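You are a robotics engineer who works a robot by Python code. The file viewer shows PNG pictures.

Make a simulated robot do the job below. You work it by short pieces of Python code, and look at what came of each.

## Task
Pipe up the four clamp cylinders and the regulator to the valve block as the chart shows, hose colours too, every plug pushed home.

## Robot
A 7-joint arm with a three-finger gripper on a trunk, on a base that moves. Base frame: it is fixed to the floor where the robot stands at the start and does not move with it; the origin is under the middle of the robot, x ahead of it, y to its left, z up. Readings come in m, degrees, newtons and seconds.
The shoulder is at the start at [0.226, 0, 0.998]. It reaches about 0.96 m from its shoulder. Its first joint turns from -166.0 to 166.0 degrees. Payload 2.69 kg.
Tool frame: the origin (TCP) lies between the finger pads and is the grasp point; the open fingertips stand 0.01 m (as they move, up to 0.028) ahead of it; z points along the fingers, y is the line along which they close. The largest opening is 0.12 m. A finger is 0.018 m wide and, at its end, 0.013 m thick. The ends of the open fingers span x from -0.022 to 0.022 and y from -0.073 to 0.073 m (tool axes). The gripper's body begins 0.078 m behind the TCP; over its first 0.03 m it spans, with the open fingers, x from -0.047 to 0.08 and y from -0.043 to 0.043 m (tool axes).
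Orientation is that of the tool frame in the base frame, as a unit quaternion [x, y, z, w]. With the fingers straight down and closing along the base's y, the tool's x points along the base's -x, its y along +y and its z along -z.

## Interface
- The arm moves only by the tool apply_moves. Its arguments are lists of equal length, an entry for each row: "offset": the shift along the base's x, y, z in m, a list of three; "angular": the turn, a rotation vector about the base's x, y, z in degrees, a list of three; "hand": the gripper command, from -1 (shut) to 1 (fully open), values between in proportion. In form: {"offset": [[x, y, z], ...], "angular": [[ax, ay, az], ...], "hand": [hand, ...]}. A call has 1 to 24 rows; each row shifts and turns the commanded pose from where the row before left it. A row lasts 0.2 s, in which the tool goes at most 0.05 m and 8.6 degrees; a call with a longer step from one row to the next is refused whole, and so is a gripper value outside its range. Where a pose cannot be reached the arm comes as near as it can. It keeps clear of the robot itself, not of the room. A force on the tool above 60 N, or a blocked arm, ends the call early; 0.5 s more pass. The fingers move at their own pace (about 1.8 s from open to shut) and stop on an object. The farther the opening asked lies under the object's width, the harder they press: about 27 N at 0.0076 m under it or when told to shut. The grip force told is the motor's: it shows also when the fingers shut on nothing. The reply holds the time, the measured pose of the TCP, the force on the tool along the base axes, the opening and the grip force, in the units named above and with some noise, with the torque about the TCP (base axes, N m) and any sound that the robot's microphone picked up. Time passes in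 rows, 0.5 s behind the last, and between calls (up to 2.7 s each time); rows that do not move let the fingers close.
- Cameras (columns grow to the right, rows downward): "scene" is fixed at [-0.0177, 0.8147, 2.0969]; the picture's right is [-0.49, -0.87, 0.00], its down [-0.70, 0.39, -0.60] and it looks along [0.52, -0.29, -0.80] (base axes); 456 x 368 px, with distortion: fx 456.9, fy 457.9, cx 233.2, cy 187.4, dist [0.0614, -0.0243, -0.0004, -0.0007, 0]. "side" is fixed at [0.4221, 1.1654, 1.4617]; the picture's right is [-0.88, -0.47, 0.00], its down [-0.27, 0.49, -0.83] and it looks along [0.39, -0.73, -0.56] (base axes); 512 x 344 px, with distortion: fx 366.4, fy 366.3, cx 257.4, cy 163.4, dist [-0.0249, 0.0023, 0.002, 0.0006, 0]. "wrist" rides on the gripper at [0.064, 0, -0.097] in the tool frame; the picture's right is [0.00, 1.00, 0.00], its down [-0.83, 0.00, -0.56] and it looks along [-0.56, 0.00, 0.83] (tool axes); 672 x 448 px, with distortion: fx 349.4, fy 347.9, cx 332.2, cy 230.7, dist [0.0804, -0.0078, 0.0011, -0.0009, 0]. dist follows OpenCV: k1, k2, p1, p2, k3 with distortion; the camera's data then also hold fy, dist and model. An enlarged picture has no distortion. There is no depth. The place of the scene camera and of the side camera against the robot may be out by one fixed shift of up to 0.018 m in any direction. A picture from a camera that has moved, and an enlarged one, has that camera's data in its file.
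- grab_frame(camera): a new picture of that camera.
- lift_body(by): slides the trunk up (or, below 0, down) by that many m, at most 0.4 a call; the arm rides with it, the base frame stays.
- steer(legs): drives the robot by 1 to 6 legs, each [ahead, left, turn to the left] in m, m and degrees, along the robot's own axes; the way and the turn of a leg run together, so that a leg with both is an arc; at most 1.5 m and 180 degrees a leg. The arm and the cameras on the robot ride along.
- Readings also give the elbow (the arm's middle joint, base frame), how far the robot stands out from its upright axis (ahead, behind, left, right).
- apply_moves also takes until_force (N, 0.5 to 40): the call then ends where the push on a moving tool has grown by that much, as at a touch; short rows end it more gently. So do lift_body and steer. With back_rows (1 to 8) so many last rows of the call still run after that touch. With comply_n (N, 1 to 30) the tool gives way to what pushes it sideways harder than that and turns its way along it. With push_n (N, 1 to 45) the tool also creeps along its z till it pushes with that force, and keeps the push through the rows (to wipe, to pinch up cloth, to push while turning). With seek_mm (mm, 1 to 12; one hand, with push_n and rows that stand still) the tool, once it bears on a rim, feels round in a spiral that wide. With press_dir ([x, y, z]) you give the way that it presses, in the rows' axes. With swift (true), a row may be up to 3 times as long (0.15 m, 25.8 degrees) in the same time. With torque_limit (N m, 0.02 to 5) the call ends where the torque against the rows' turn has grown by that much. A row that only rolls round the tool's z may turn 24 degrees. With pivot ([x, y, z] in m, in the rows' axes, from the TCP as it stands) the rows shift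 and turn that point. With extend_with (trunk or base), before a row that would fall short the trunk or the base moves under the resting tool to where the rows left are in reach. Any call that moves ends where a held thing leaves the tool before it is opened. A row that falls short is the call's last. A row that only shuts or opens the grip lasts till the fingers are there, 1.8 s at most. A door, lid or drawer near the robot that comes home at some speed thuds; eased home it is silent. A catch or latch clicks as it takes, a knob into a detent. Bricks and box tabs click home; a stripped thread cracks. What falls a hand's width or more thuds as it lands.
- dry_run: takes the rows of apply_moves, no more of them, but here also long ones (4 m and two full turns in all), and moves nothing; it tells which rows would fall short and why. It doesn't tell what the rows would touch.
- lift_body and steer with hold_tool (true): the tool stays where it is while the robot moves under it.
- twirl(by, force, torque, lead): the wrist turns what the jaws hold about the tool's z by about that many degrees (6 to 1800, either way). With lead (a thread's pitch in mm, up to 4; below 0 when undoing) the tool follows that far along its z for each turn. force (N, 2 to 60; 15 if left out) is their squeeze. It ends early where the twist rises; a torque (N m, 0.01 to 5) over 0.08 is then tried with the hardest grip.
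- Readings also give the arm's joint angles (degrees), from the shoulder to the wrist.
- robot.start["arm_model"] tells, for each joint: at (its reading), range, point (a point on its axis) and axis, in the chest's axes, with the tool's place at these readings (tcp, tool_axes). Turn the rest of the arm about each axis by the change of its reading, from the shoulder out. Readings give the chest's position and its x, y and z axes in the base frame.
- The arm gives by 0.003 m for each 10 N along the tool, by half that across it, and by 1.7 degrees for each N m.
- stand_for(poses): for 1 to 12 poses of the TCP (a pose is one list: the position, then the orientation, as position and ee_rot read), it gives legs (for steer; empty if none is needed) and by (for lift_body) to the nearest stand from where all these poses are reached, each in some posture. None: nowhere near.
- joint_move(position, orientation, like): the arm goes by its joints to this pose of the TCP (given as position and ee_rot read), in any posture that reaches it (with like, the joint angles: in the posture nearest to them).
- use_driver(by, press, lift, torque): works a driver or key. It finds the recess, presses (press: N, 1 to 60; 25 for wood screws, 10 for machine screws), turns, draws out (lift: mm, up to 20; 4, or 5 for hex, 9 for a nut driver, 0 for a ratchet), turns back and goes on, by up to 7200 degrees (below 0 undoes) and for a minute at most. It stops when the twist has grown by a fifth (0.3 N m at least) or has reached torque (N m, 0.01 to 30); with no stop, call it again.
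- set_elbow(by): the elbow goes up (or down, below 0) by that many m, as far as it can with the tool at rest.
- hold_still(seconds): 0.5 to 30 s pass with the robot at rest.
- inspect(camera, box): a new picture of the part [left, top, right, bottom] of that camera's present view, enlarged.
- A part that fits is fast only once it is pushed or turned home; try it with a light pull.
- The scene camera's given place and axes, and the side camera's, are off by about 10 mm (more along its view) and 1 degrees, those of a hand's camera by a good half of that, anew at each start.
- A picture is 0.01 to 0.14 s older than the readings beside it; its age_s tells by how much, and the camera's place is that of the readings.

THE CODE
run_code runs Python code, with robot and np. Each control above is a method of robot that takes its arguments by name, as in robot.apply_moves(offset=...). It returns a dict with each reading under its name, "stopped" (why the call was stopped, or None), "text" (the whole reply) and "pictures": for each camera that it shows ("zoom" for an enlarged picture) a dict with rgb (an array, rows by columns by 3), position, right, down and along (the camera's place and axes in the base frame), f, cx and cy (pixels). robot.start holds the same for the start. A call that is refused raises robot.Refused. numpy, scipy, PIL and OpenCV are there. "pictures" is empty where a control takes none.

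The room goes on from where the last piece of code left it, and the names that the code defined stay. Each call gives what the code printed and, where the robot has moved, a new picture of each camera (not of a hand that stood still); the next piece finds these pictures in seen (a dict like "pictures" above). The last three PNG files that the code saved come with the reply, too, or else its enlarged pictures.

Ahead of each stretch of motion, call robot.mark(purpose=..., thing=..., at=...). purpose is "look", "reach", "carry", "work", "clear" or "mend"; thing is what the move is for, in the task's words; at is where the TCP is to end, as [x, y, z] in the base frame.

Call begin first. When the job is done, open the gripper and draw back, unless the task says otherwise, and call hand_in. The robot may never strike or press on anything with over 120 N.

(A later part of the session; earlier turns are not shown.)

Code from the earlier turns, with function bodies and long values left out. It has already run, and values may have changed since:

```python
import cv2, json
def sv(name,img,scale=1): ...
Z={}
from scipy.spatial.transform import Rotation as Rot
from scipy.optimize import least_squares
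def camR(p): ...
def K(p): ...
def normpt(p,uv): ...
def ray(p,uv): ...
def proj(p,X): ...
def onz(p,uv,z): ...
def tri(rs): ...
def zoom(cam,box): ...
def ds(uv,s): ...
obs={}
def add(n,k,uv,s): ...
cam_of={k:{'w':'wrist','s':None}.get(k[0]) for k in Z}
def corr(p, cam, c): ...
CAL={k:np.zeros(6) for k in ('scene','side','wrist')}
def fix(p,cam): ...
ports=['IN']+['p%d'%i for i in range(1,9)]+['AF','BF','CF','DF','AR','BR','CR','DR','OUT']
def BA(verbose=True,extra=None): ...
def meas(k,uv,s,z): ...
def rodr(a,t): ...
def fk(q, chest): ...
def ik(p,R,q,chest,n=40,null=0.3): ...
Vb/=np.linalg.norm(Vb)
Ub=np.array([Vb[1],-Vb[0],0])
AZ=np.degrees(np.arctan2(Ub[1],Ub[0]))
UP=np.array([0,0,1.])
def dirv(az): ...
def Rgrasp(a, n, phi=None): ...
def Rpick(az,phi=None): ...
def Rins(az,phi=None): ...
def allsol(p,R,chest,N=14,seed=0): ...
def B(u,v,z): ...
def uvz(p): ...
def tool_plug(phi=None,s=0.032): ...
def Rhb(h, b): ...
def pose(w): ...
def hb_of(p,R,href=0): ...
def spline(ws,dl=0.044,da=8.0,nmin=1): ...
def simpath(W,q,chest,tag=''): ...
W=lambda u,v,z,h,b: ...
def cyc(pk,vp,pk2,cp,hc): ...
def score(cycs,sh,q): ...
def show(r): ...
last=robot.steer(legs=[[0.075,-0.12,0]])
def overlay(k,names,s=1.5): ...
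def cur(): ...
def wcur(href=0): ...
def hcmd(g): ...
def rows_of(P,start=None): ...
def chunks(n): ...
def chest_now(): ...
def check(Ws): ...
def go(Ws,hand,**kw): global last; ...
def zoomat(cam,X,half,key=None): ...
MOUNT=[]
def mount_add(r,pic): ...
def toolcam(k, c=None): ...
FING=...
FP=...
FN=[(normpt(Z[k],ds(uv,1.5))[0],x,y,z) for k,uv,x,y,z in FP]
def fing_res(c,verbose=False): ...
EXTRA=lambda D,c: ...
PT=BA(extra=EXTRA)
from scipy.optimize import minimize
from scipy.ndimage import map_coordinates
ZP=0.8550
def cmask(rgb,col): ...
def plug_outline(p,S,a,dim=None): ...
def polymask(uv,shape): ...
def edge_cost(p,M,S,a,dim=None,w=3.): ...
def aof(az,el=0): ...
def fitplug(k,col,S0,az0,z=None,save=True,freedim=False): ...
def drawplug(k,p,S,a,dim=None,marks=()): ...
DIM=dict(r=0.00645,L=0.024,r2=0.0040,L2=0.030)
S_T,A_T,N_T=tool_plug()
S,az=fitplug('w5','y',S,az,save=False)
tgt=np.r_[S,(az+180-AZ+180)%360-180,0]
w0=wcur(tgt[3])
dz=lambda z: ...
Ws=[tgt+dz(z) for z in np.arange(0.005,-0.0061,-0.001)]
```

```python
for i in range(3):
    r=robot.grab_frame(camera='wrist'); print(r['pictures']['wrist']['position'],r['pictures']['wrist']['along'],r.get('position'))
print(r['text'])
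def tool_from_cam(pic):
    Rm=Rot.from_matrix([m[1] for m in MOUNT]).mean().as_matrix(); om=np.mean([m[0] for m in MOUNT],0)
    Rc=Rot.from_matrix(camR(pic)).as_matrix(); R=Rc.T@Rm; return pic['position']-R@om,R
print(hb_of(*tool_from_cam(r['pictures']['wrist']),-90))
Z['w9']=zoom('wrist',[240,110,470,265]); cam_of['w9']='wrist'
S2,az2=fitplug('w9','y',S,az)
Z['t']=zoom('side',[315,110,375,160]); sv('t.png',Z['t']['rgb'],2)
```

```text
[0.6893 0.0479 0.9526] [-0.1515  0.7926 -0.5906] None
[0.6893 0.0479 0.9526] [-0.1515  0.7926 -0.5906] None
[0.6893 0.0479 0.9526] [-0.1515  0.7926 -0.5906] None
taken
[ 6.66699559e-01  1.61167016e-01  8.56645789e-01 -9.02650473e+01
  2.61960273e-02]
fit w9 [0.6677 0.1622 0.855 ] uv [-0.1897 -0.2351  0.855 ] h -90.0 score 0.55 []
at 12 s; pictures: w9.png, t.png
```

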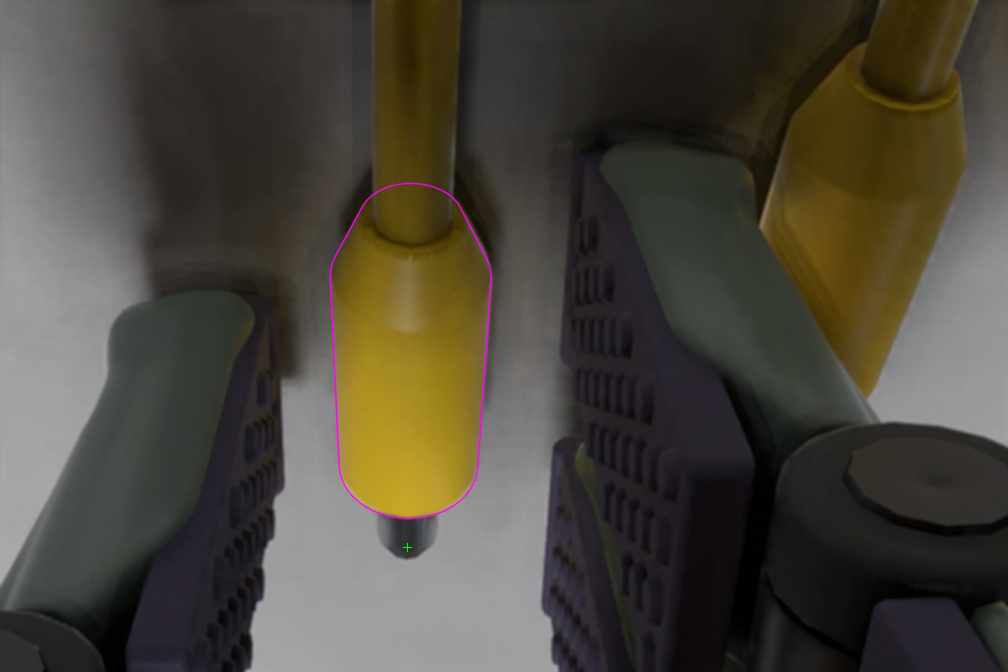

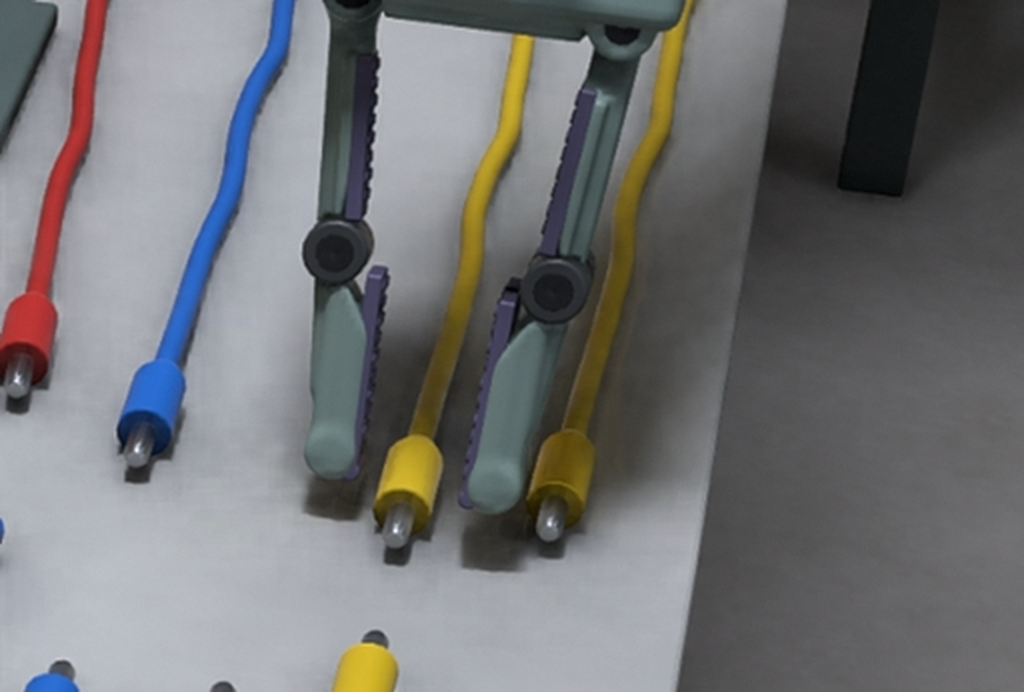

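```python
def rel(offs,hand,ang=None,**kw):
    global last
    offs=[list(map(float,o)) for o in offs]; n=len(offs)
    last=robot.apply_moves(offset=offs,angular=[[0,0,0]]*n if ang is None else [list(map(float,a)) for a in ang],hand=[float(x) for x in hand] if np.ndim(hand) else [float(hand)]*n,**kw); show(last); return last
rel([Ub*0.001+[0,0,-0.0006],[0,0,0],[0,0,0],[0,0,0]],[hcmd(0.018),-1,-1,-1])
print(wcur(-90))
Z['w9']=zoom('wrist',[240,110,470,265]); S2,az2=fitplug('w9','y',S,az,z=0.856)
Z['t']=zoom('side',[315,110,375,160]); sv('t.png',Z['t']['rgb'],2)
```

```text
{'stopped': None, 'time': 13.0, 'position': [0.6743, 0.1385, 0.8829], 'contact_force': [0.1, -0.5, -0.2], 'ft_torque': [0.01, -0.05, 0.01], 'finger_gap': 0.0133, 'gripper_force': 27.1, 'joint angles': [36.1, 109.5, -85.4, 116.1, -62.5, 66.6, 157.6], 'elbow': [0.5959, -0.29, 1.1214]}
  >> mean force: [0.08, -0.16, 0.08] | joints allow a turn about the tool's z of: [20.0, -330.0]
[  0.67024131   0.15909487   0.85577215 -90.19314697  -0.3270377 ]
fit w9 [0.6683 0.159  0.856 ] uv [-0.1897 -0.2383  0.856 ] h -90.1 score 0.49 []
at 13 s; pictures: scene, wrist, side, w9.png, t.png
```

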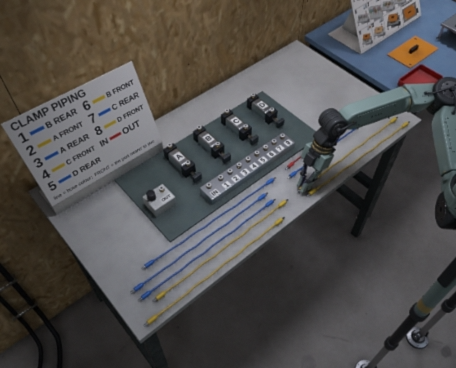

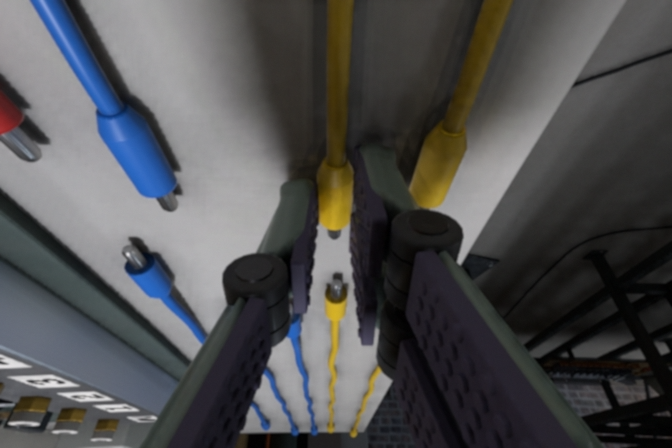

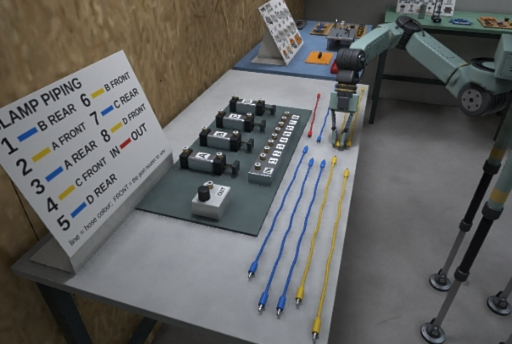

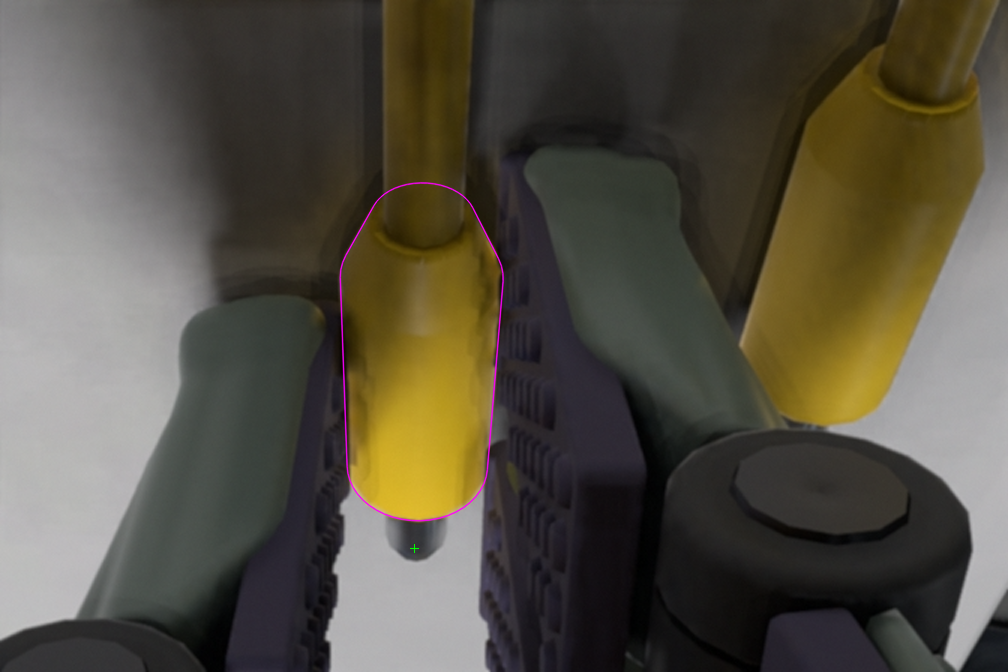

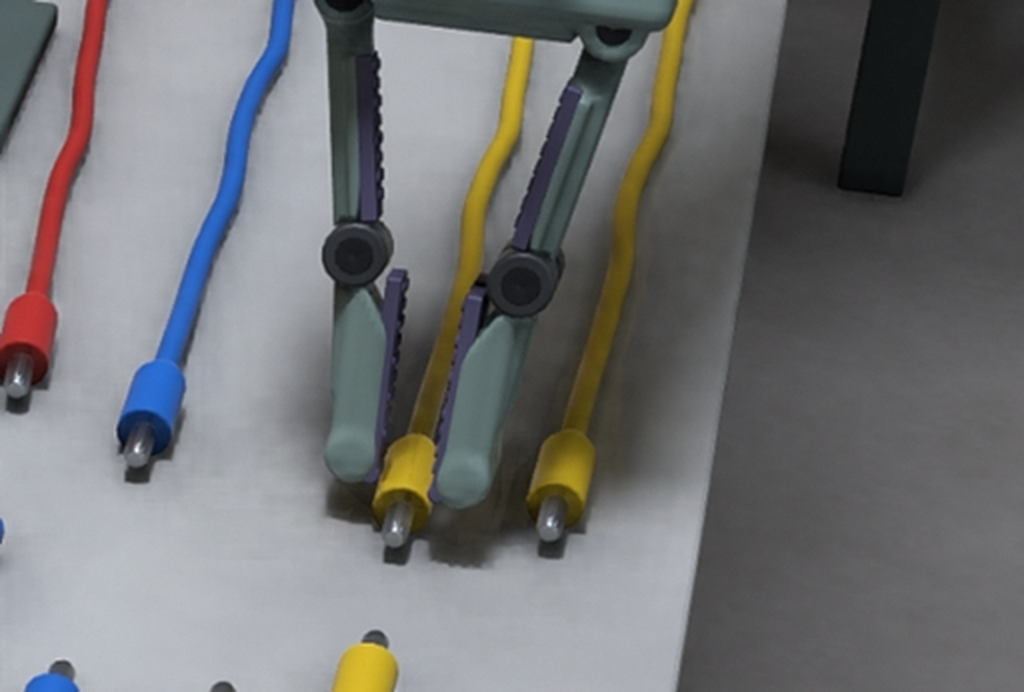

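```python
EST=[np.array([0.6731,0.1394,0.8831]),pose(tgt)[1]]
def upd(g=0.3):
    p,R=cur(); e=p-EST[0]; ea=Rot.from_matrix(R@EST[1].T).as_rotvec()
    if np.linalg.norm(e)>0.005 or np.linalg.norm(ea)>0.02: g=1.
    EST[0]=EST[0]+g*e; EST[1]=Rot.from_rotvec(g*ea).as_matrix()@EST[1]; return e,np.degrees(ea)
def west(href=0): return hb_of(EST[0],EST[1],href)
def go(Ws,hand,g=0.3,**kw):
    global last
    P=[pose(w) for w in Ws]; H=list(hand) if np.ndim(hand) else [hand]*len(P)
    for a,b in chunks(len(P)):
        off,ang=rows_of(P[a:b],tuple(EST)); last=robot.apply_moves(offset=off,angular=ang,hand=[float(x) for x in H[a:b]],**kw); show(last)
        EST[0],EST[1]=P[b-1]; e,ea=upd(1. if last['stopped'] else g); print('  meas-cmd mm',(e*1000).round(1),'deg',ea.round(2))
        if last['stopped'] or np.linalg.norm(e)>0.008: return False
    return True
def rel(offs,hand,ang=None,g=0.,**kw):
    global last
    offs=[list(map(float,o)) for o in offs]; n=len(offs); ang=[[0,0,0]]*n if ang is None else [list(map(float,a)) for a in ang]
    last=robot.apply_moves(offset=offs,angular=ang,hand=[float(x) for x in hand] if np.ndim(hand) else [float(hand)]*n,**kw); show(last)
    EST[0]=EST[0]+np.sum(offs,0)
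    for a in ang: EST[1]=Rot.from_rotvec(np.radians(a)).as_matrix()@EST[1]
    if last['stopped'] or 'push_n' in kw: e,ea=upd(1.)
    else: p,R=cur(); e=p-EST[0]; EST[0]=EST[0]+g*e
    print('  meas-cmd mm',(e*1000).round(1)); return last
def show(r):
    print({k:r[k] for k in ('stopped','time','position','contact_force','ft_torque','finger_gap','gripper_force','joint angles','elbow') if k in r})
    extra=[l for l in r['text'].split('\n') if not any(l.startswith(k) for k in ('time','position','ee_rot','contact_force','ft_torque','finger_gap','gripper_force','joint angles','elbow','trunk travel','robot x','stands out','chest','joints allow'))]
    if extra: print('  >>',' | '.join(extra))
def pw(n,h,z=0): return np.r_[PT[n]+[0,0,z],h,90]
w0=west(-90); end=pw('p4',0,0.023); u,v,_=uvz(PT['p4'])
Ws=spline([w0,w0+[0,0,.03,0,3],W(-0.06,v-0.015,0.945,-15,75),end+dz(0.008),end],dl=0.035); check(Ws)
robot.mark(purpose='carry',thing='yellow hose, plug to valve port 4',at=pose(pw('p4',0))[0].round(3).tolist())
go(Ws,-1)
zoomat('wrist',end[:3]-[0,0,.005],90,'i1'); overlay('i1',PT)
zoomat('side',end[:3],45,'t'); overlay('t',[],2)
```

```text
model 17 err 0.0000 q [   9.  109.  -98.  115. -146.   87.  105.] minmarg [130.   6.  49.  32.  18.   8.  13.] elbow zmin 1.11 maxstep 10.0
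dry: every row is in reach
{'stopped': 'stopped in row 8: the held thing left the tool; the commanded pose is now the measured one', 'time': 14.9, 'position': [0.7005, 0.1779, 0.964], 'contact_force': [-0.6, 0.2, -0.4], 'ft_torque': [-0.05, 0.01, 0.01], 'finger_gap': 0.0, 'gripper_force': 19.9, 'joint angles': [9.4, 116.2, -84.5, 94.6, -70.9, 102.8, 141.7], 'elbow': [0.6221, -0.1358, 1.1575]}
  >> stopped in row 8: the held thing left the tool; the commanded pose is now the measured one
  meas-cmd mm [-115.3  -75.8   18.4] deg [ 22.83  56.2  -60.43]
at 15 s; pictures: scene, wrist, side, i1.png, t.png
```

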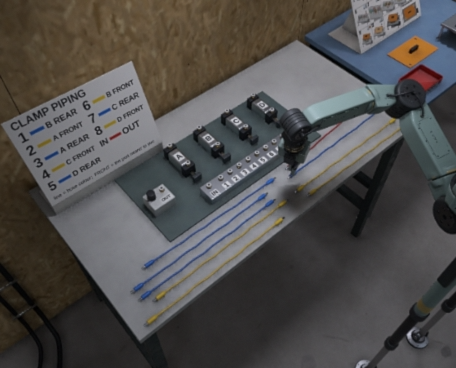

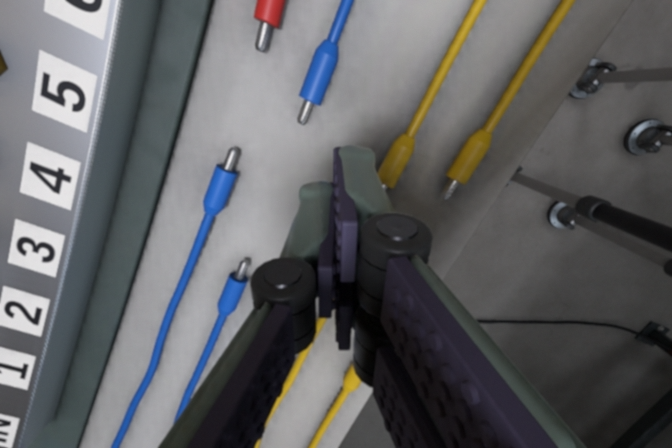

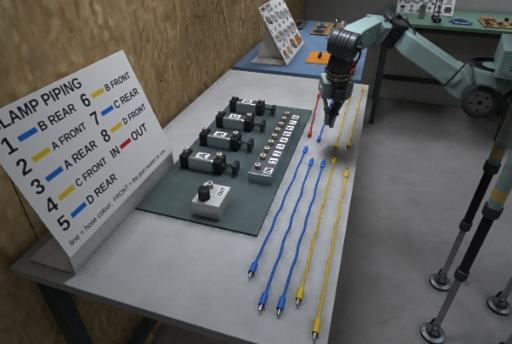

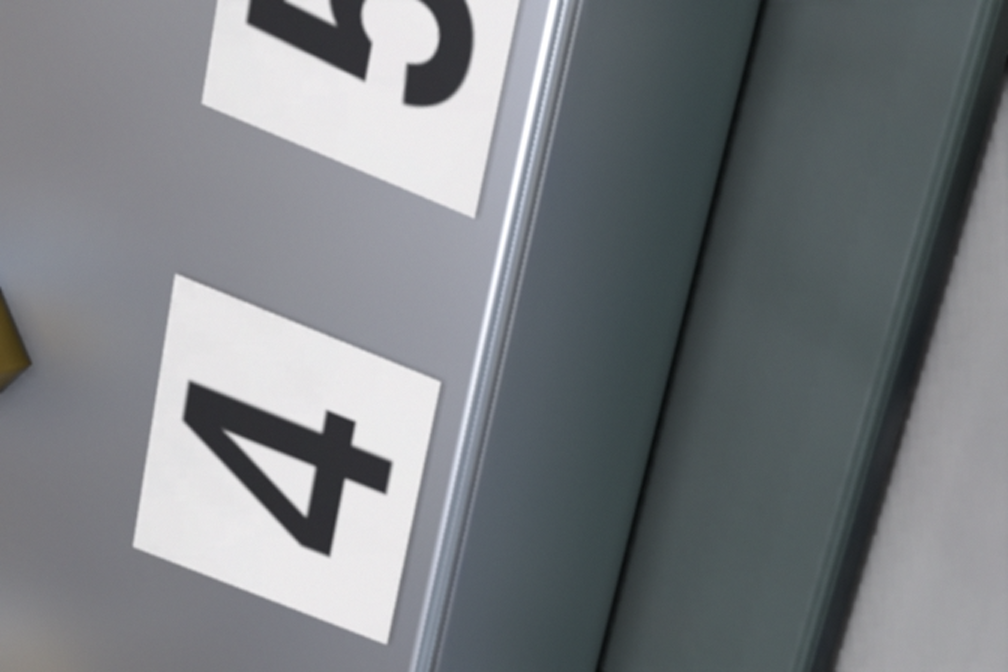

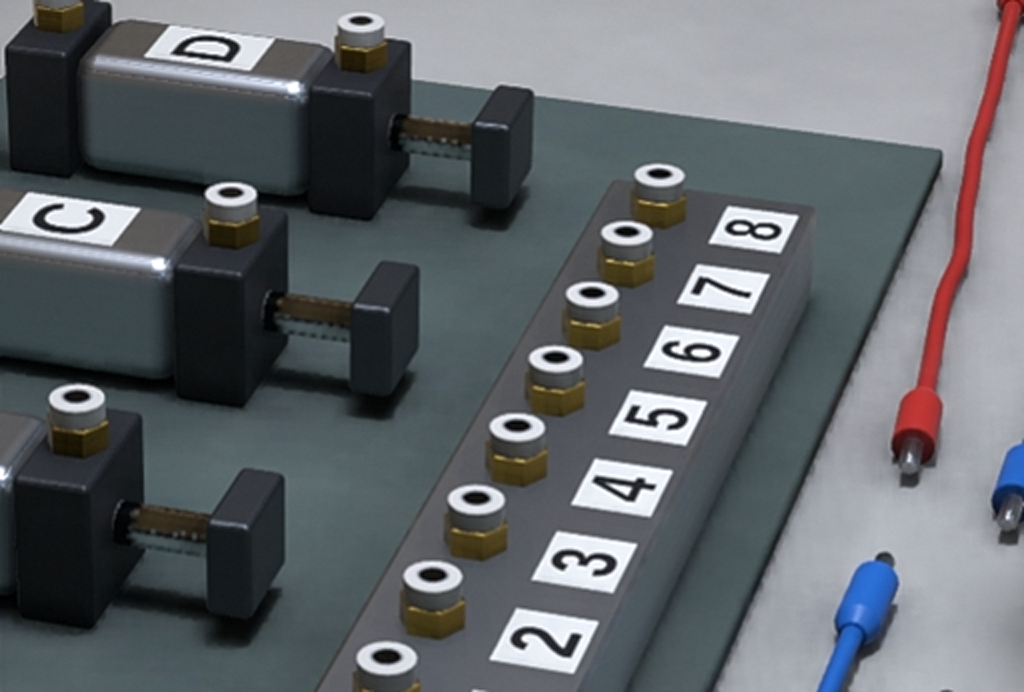

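```python
Z['w10']=zoom('wrist',[190,20,370,180]); cam_of['w10']='wrist'; overlay('w10',PT)
Z['w11']=zoom('wrist',[350,90,520,210]); cam_of['w11']='wrist'; overlay('w11',PT)
Z['s12']=zoom('side',[300,120,365,172]); cam_of['s12']='side'; overlay('s12',PT,2)
```

```text
b1i (297, 525) ri (402, 111) b4i (575, 416) 
y3i (212, 584) y4i (545, 593) 
b1i (178, 345) b2i (250, 507) b3i (406, 527) y1i (551, 478) y2i (711, 647) ri (201, 240) b4i (317, 307) y3i (567, 385) y4i (716, 379)
at 15 s; pictures: w10.png, w11.png, s12.png
```

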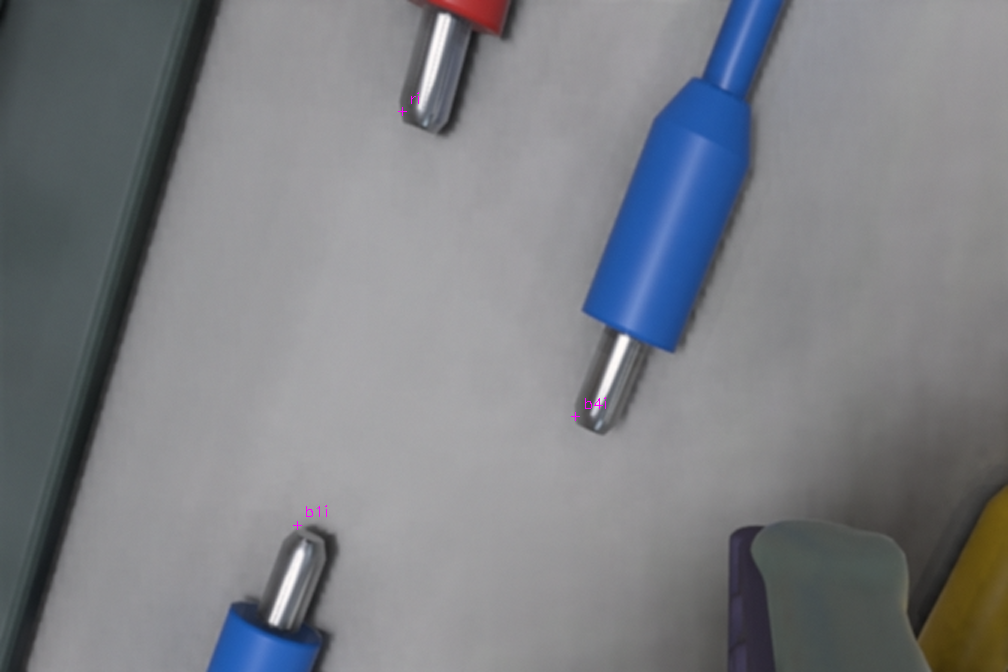

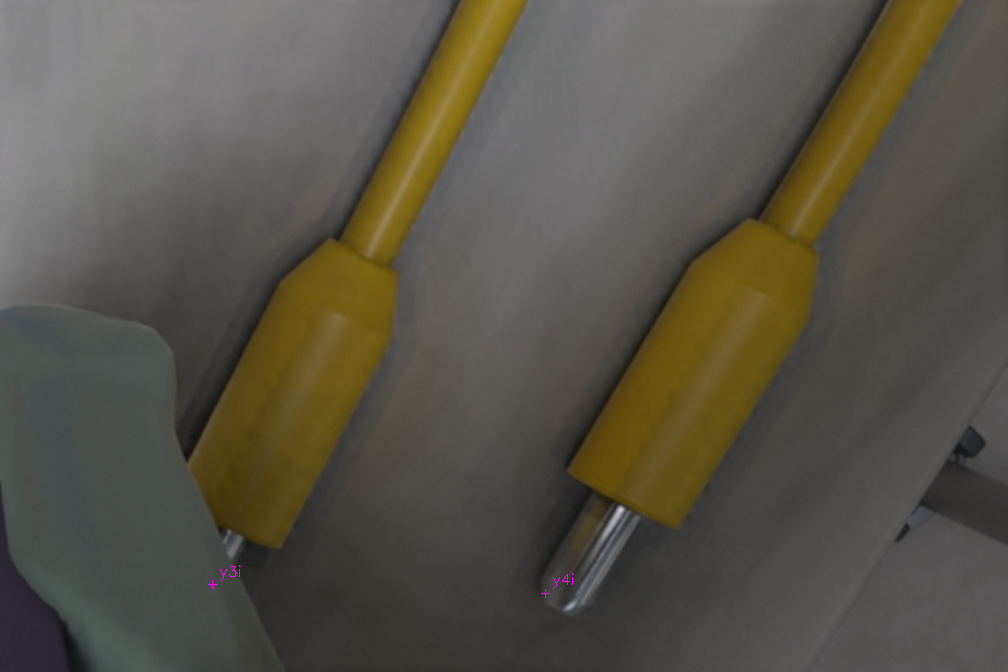

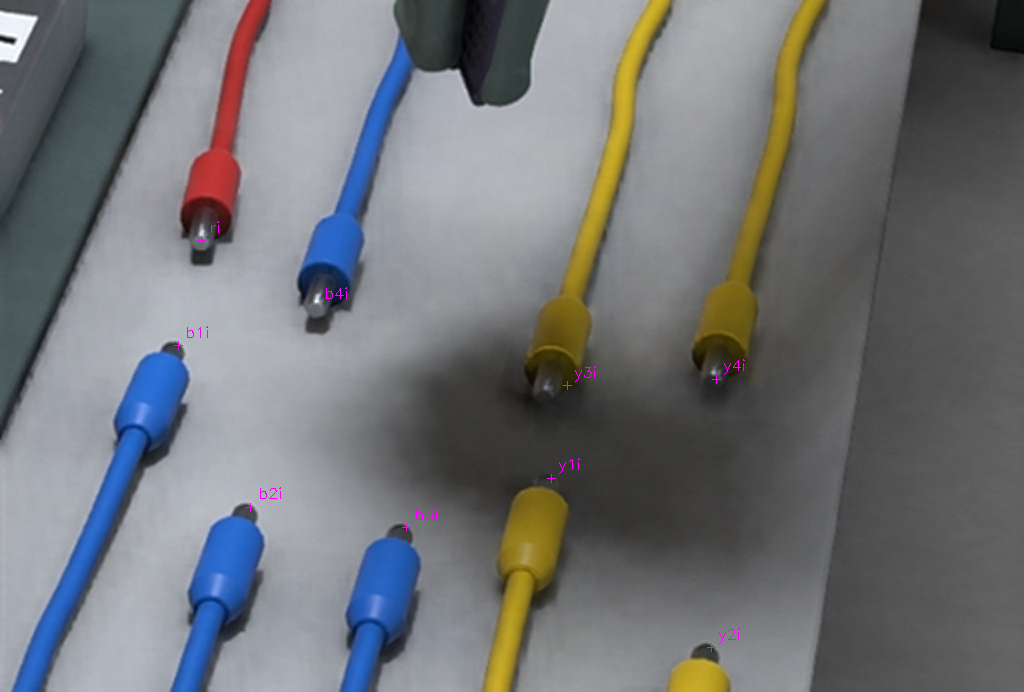

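```python
for n,uv in dict(b1i=(307,534),ri=(425,129),b4i=(594,429)).items(): add(n,'w10',uv,1.5)
add('y4i','w11',(563,604),1.5)
for n,uv in dict(ri=(201,244),b4i=(316,310),y4i=(714,379)).items(): add(n,'s12',uv,2)
mount_add(last,Z['w10'])
def BA(verbose=True,extra=None):
    names=[n for n in obs if len(obs[n])>1]
    X0=np.array([PT[n] if n in PT else tri([ray(Z[k],uv) for k,uv in obs[n]])[0] for n in names])
    NO={n:[(k,normpt(Z[k],uv)[0]) for k,uv in obs[n]] for n in names}
    cams=['scene','side','wrist']; keys=sorted({k for n in names for k,_ in obs[n]})
    gk={k:tuple(np.round(Z[k]['position'],5)) for k in keys if cam_of[k]=='wrist'}; G=sorted(set(gk.values())); ng=len(G); gi={k:G.index(gk[k]) for k in gk}
    OB={k:(np.array([i for i,n in enumerate(names) for kk,_ in NO[n] if kk==k]),np.array([nn for n in names for kk,nn in NO[n] if kk==k])) for k in keys}
    def res(x):
        c={cams[i]:x[6*i:6*i+6] for i in range(3)}; g=x[18:18+6*ng].reshape(-1,6); X=x[18+6*ng:].reshape(-1,3); r=[]
        for k in keys:
            o,R=corr(Z[k],cam_of[k],c[cam_of[k]]); s=0.0005
            if k in gi: o=o+g[gi[k],:3]; R=Rot.from_rotvec(g[gi[k],3:]).as_matrix()@R; s=0.0015
            Xc=(X[OB[k][0]]-o)@R.T; r+=list(((Xc[:,:2]/Xc[:,2:]-OB[k][1])/s).ravel())
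        for k in cams:
            sp,sr=(0.012,0.012) if k!='wrist' else (0.005,0.007)
            r+=list(c[k][:3]/sp)+list(c[k][3:]/sr)
        r+=list((g[:,:3]/0.0009).ravel())+list((g[:,3:]/0.003).ravel())
        D=dict(zip(names,X))
        for grp in (ports[:9],ports[9:17],[n for n in names if n[-1] in 'io' and len(n)<=3]):
            z=np.array([D[n][2] for n in grp if n in D]); r+=list((z-z.mean())/0.0003)
        if extra: r+=list(extra(D,c))
        return np.array(r)
    s=least_squares(res,np.r_[np.concatenate([CAL[k] for k in cams]),np.zeros(6*ng),X0.ravel()],loss='soft_l1',x_scale=0.01,max_nfev=25)
    for i,k in enumerate(cams): CAL[k]=s.x[6*i:6*i+6]
    P=dict(zip(names,s.x[18+6*ng:].reshape(-1,3)))
    if verbose:
        print('cost',s.cost,len(s.fun))
        for k in cams: print(k,(CAL[k][:3]*1000).round(1),np.degrees(CAL[k][3:]).round(2))
        print((s.x[18:18+6*ng].reshape(-1,6)*[1e3,1e3,1e3,57,57,57]).round(1))
    return P
PT=BA(extra=EXTRA); fing_res(CAL['wrist'],True)
for n in ['IN','p4','p8','CF','DR','OUT','y3i','y4i','b4i','ri']: print(n,PT[n].round(4))
ZP=float(PT['b4i'][2])
PHI=19.; RHO=7.; ZT=0.0278; HH=0.0073; S_T,A_T,N_T=tool_plug(s=0.0335); print(S_T)
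def pose(w):
    R=Rhb(w[3],w[4])
    if len(w)>5 and w[5]!=0: R=R@Rot.from_rotvec(A_T*np.radians(w[5])*RS).as_matrix()
    return np.array(w[:3])-R@S_T,R
RS=1.
if pose([0,0,0,0,0,7])[1][2,1]<0: RS=-1.
def hb_of(p,R,href=0,rho0=0):
    f=lambda x: Rot.from_matrix(pose([0,0,0,x[0],x[1],x[2]])[1]@R.T).as_rotvec()
    a=R@A_T; y=R[:,1]; d=np.array([y[1],-y[0],0]); 
    h=np.degrees(np.arctan2(d[1],d[0]))-AZ
    if Rhb(h,0)[:,1]@y<0: h+=180
    h=(h-href+180)%360-180+href; b=np.degrees(np.arctan2(-a[2],-a@dirv(AZ+h)))
    s=least_squares(lambda x: np.r_[f(x),(x[2]-rho0)*0.0003],[h,b,0]); return np.r_[p+R@S_T,s.x]
dz=lambda z: np.array([0,0,z,0,0,0])
W=lambda u,v,z,h,b,r=0: np.r_[B(u,v,z),h,b,r]
def pw(n,h,z=0): return np.r_[PT[n]+[0,0,z],h,90,0]
def snap(X,half,key):
    # enlarged wrist picture, posed by the filtered hand pose
    om=np.mean([m[0] for m in MOUNT],0); Rm=Rot.from_matrix([m[1] for m in MOUNT]).mean().as_matrix()
    z=dict(zoomat('wrist',X,half)); z['position']=EST[0]+EST[1]@om; z['right'],z['down'],z['along']=Rm@EST[1].T; Z[key]=z; cam_of[key]='wrist'; return z
S,az=fitplug('w11','y',S+0.004*Ub,az)
tgt=np.r_[S,(az+180-AZ+180)%360-180,0,RHO]
robot.mark(purpose='mend',thing='yellow hose, first plug: grip it anew',at=pose(tgt)[0].round(3).tolist())
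w0=west(-90); print(w0)
Ws=spline([w0,tgt+dz(0.035)],dl=0.03,da=7); go(Ws,hcmd(0.023))
snap(tgt[:3],110,'w12'); S,az=fitplug('w12','y',S,az)
```

```text
cost 30.122193918214705 346
scene [  8.7   2.  -10.8] [-0.42 -0.65 -0.29]
side [ -1.2 -16.  -14.5] [-0.54 -0.05 -0.03]
wrist [-0.8 -4.1 10.6] [-0.35 -0.17  0.44]
[[-0.1 -0.  -0.  -0.   0.   0.1]
 [-0.2 -0.2  0.2  0.  -0.1  0. ]
 [-0.6  0.3 -0.3 -0.  -0.  -0.1]
 [ 1.4 -0.1  0.2 -0.1  0.1  0. ]]
zt 0.027006018759546162 [ 0.1  0.7 -0.2 -1.3 -0.2  1.4 -0.3 -0.8  0.3  0.9  0.1 -1.3 -0.3 -0.1
  0.4 -0.1  0.3  0.6 -0.1 -0.8] cam [ 0.062  -0.0017 -0.0855]
IN [0.8088 0.4281 0.9018]
p4 [0.8416 0.2588 0.9018]
p8 [0.8725 0.0979 0.9018]
CF [0.9666 0.1943 0.9152]
DR [1.0917 0.0861 0.9151]
OUT [0.866  0.5689 0.9119]
y3i [0.6659 0.173  0.8547]
y4i [0.6361 0.1531 0.8546]
b4i [0.7305 0.1666 0.8547]
ri [0.767  0.1491 0.8545]
[-0.01205152  0.          0.03180425]
fit w11 [0.6699 0.1668 0.8547] uv [-0.1856 -0.2306  0.8547] h -90.0 score 0.59 []
[  0.69760411   0.18187946   0.93034696 -66.1098703   31.43531548
   0.25115338]
{'stopped': None, 'time': 16.5, 'position': [0.677, 0.1473, 0.9154], 'contact_force': [-0.6, 0.0, -0.6], 'ft_torque': [-0.01, 0.0, 0.0], 'finger_gap': 0.0227, 'gripper_force': 0.1, 'joint angles': [30.6, 101.4, -77.6, 108.1, -62.1, 82.3, 160.5], 'elbow': [0.6203, -0.2664, 1.0751]}
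  meas-cmd mm [-0.1  1.3 -0.2] deg [ 0.24 -0.06 -0.33]
fit w12 [0.6714 0.1677 0.8547] uv [-0.1839 -0.23    0.8547] h -89.9 score 0.59 []
at 16 s; pictures: scene, wrist, side, w11.png, w12.png
```

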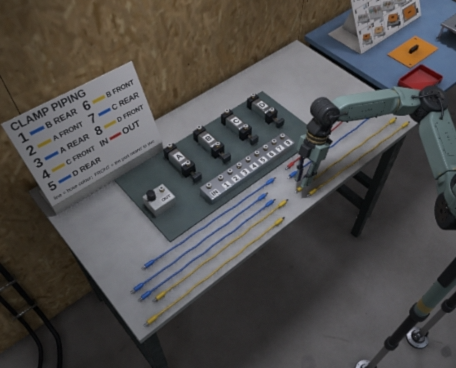

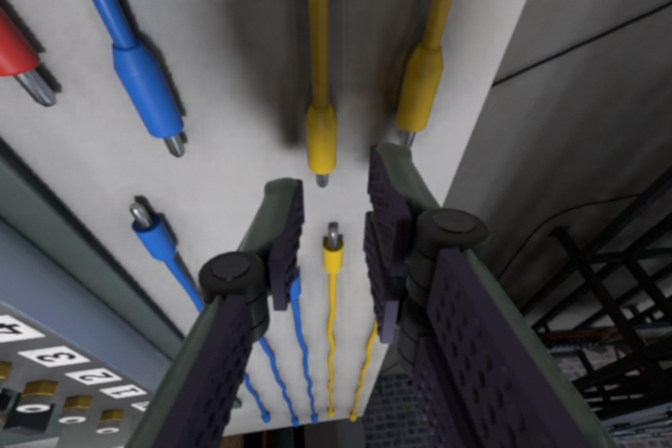

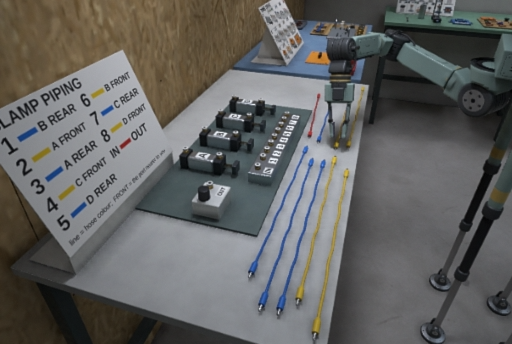

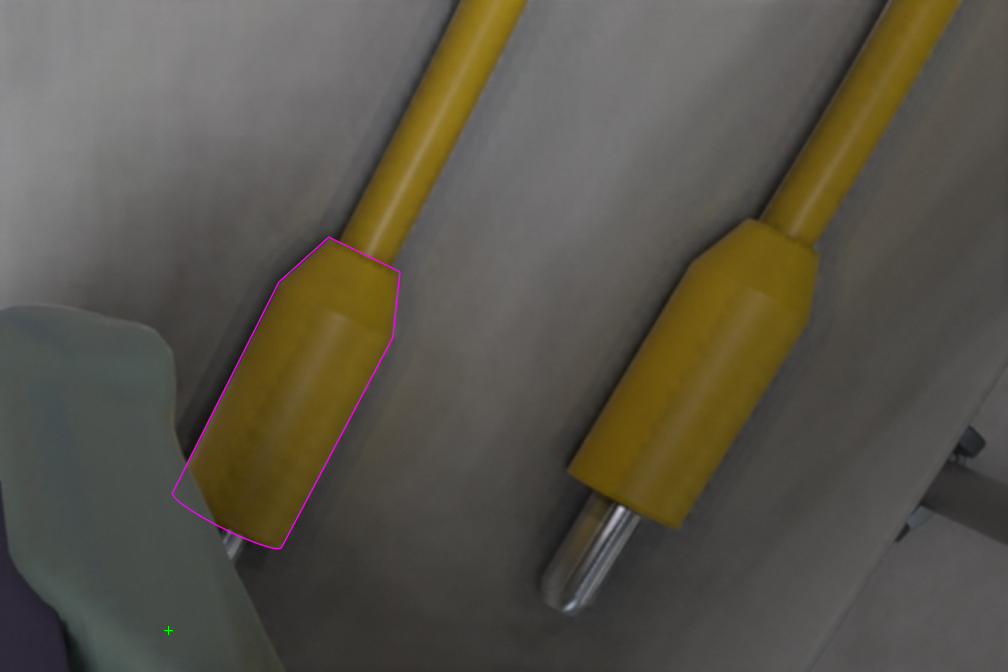

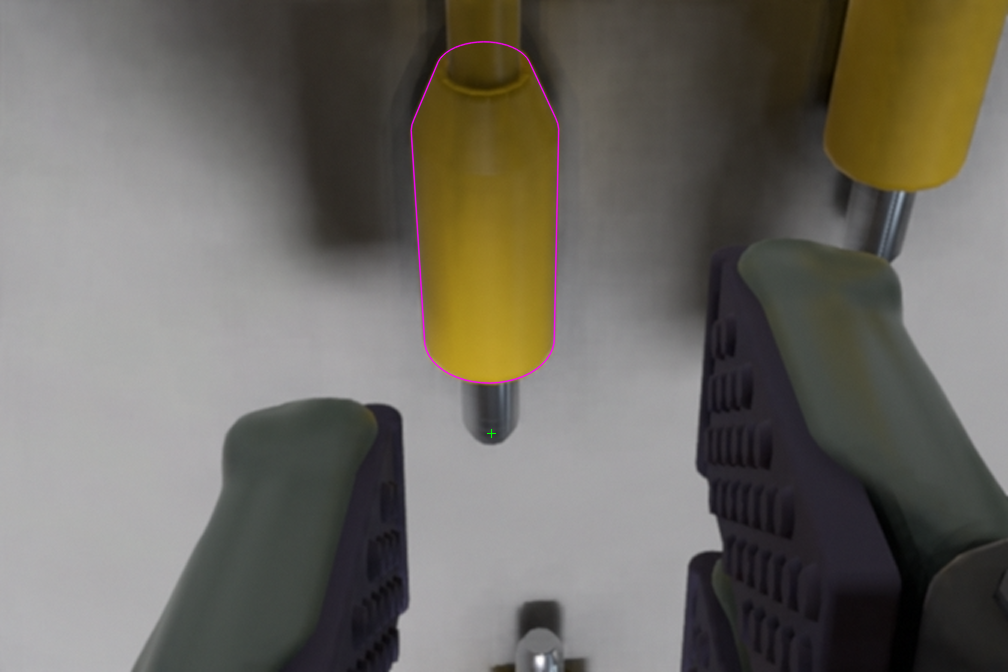

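```python
tgt=np.r_[S,(az+180-AZ+180)%360-180,0,RHO]
go([tgt+dz(z) for z in (0.02,0.009,0.004)],hcmd(0.023))
go([tgt+dz(z) for z in np.arange(0.003,-0.0071,-0.001)],hcmd(0.023),until_force=5)
print(west(tgt[3]),tgt)
snap(tgt[:3]-0.008*aof(az),115,'w13'); fitplug('w13','y',S,az)
zoomat('side',tgt[:3]+[0,0,.01],22,'t'); sv('t.png',Z['t']['rgb'],2)
```

```text
{'stopped': None, 'time': 17.6, 'position': [0.6797, 0.146, 0.8847], 'contact_force': [-0.5, 0.6, 0.2], 'ft_torque': [-0.01, 0.02, 0.02], 'finger_gap': 0.0227, 'gripper_force': 0.1, 'joint angles': [30.7, 98.8, -80.2, 109.1, -65.2, 80.7, 159.6], 'elbow': [0.6237, -0.2705, 1.0584]}
  meas-cmd mm [ 1.1 -0.9  0.1] deg [0.1  0.01 0.01]
{'stopped': "stopped in row 6: the force on the tool changed by as much as was asked; the commanded pose now lies on the row's line, as far along as the tool got", 'time': 19.2, 'position': [0.6781, 0.1477, 0.8825], 'contact_force': [-0.2, 0.3, 1.1], 'ft_torque': [-0.03, -0.01, 0.02], 'finger_gap': 0.0227, 'gripper_force': 0.0, 'joint angles': [30.6, 98.7, -80.5, 109.3, -65.3, 80.4, 159.7], 'elbow': [0.6237, -0.2705, 1.0584]}
  >> stopped in row 6: the force on the tool changed by as much as was asked; the commanded pose now lies on the row's line, as far along as the tool got
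  meas-cmd mm [-0.5  0.8  8.9] deg [0.1  0.01 0.01]
[  0.67082942   0.16849108   0.85658439 -89.84641649  -0.10041125
   6.98434794] [  0.67137398   0.16767549   0.85469504 -89.85214218   0.
   7.        ]
fit w13 [0.6707 0.1693 0.8547] uv [-0.1843 -0.2283  0.8547] h -90.1 score 0.56 []
at 19 s; pictures: scene, wrist, side, w13.png, t.png
```

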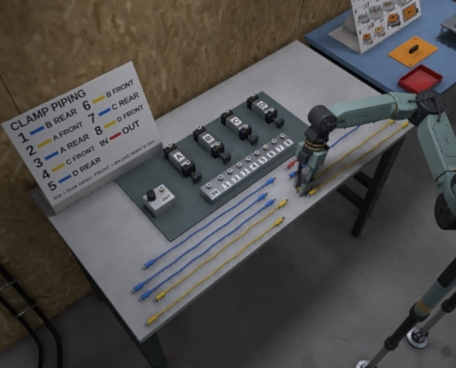

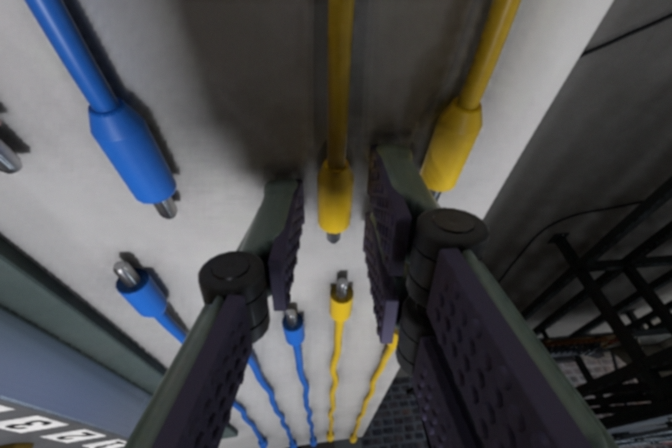

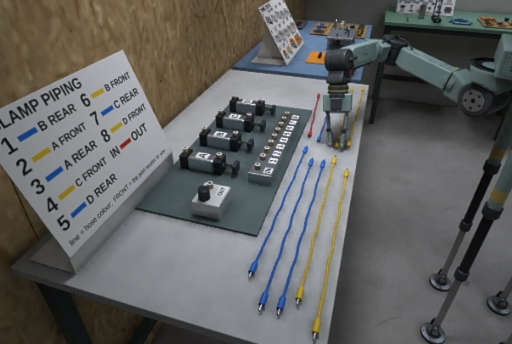

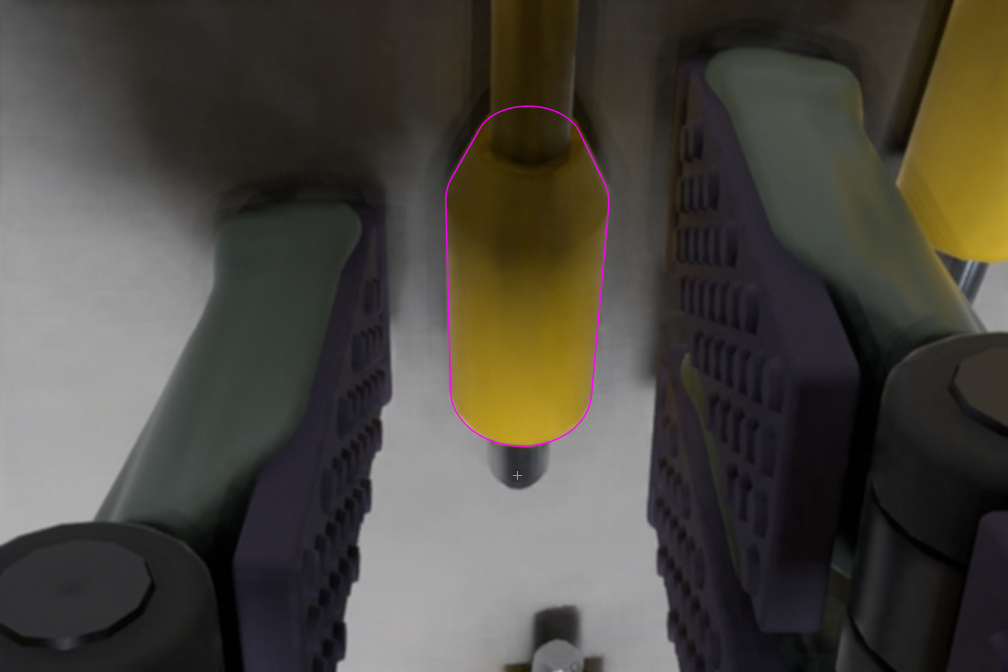

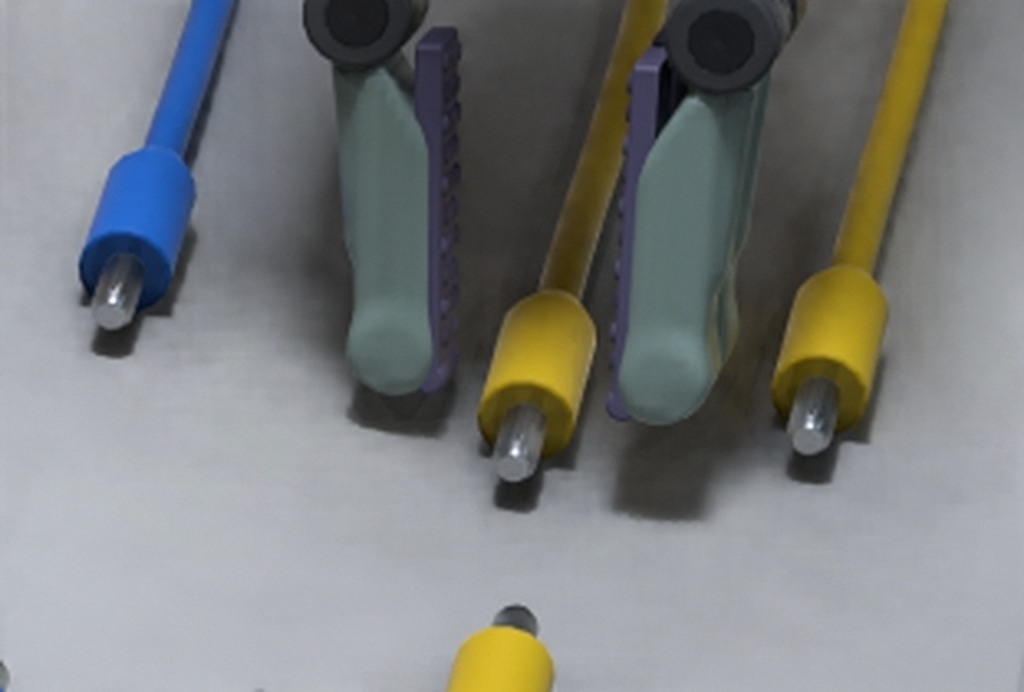

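```python
ZP=0.8565
rel([Ub*0.0005+[0,0,-0.0004],[0,0,0],[0,0,0],[0,0,0]],[hcmd(0.018),-1,-1,-1],g=0.3)
def inhand(key,col,S0=None,a0=None,save=True,freer=False):
    # plug pose in the tool frame from the wrist picture
    p=toolcam(key); M0=cmask(Z[key]['rgb'],col); S0=S_T if S0 is None else S0
    def un(x):
        a=Rot.from_rotvec(np.radians(x[3])*np.array([0,1,0])+np.radians(x[4])*N_T).apply(A_T); return S_T+(x[0]*A_T+x[1]*np.array([0,1,0])+x[2]*N_T)/1e3,a
    x=np.zeros(5)
    for sg,w,st in ((5,8,1.5),(2,4,.7),(1,2.5,.3)):
        M=cv2.GaussianBlur(M0,(0,0),sg); f=lambda x: edge_cost(p,M,*un(x),None,w)+2e-4*x[3]**2+1e-3*x[2]**2
        s=minimize(f,x,method='Nelder-Mead',options=dict(initial_simplex=np.r_[[x],x+np.eye(5)*st],xatol=.02,fatol=1e-4)); x=s.x
    print('in hand: along,y,n (mm), pitch,yaw',x.round(2),'score %.2f'%-s.fun); S,a=un(x)
    if save: drawplug(key,p,S,a)
    return S,a
HB=[267,140,405,272]
def hsnap(key,box=None):
    om=np.mean([m[0] for m in MOUNT],0); Rm=Rot.from_matrix([m[1] for m in MOUNT]).mean().as_matrix()
    z=dict(zoom('wrist',box or HB)); z['position']=EST[0]+EST[1]@om; z['right'],z['down'],z['along']=Rm@EST[1].T; Z[key]=z; cam_of[key]='wrist'; return z
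hsnap('h0'); inhand('h0','y')
zoomat('side',tgt[:3]+[0,0,.01],22,'t'); sv('t.png',Z['t']['rgb'],2)
```

```text
{'stopped': None, 'time': 20.9, 'position': [0.6793, 0.1476, 0.882], 'contact_force': [-0.9, -1.2, 2.8], 'ft_torque': [-0.09, 0.07, -0.02], 'finger_gap': 0.0129, 'gripper_force': 27.2, 'joint angles': [30.4, 98.7, -80.6, 108.8, -65.1, 80.7, 159.6], 'elbow': [0.6262, -0.2687, 1.0569]}
  >> mean force: [-1.42, -0.43, 2.82]
  meas-cmd mm [ 0.7 -0.2 -0.1]
in hand: along,y,n (mm), pitch,yaw [-1.26  0.06  0.1  -0.14 -0.29] score 0.48
at 21 s; pictures: scene, wrist, side, h0.png, t.png
```

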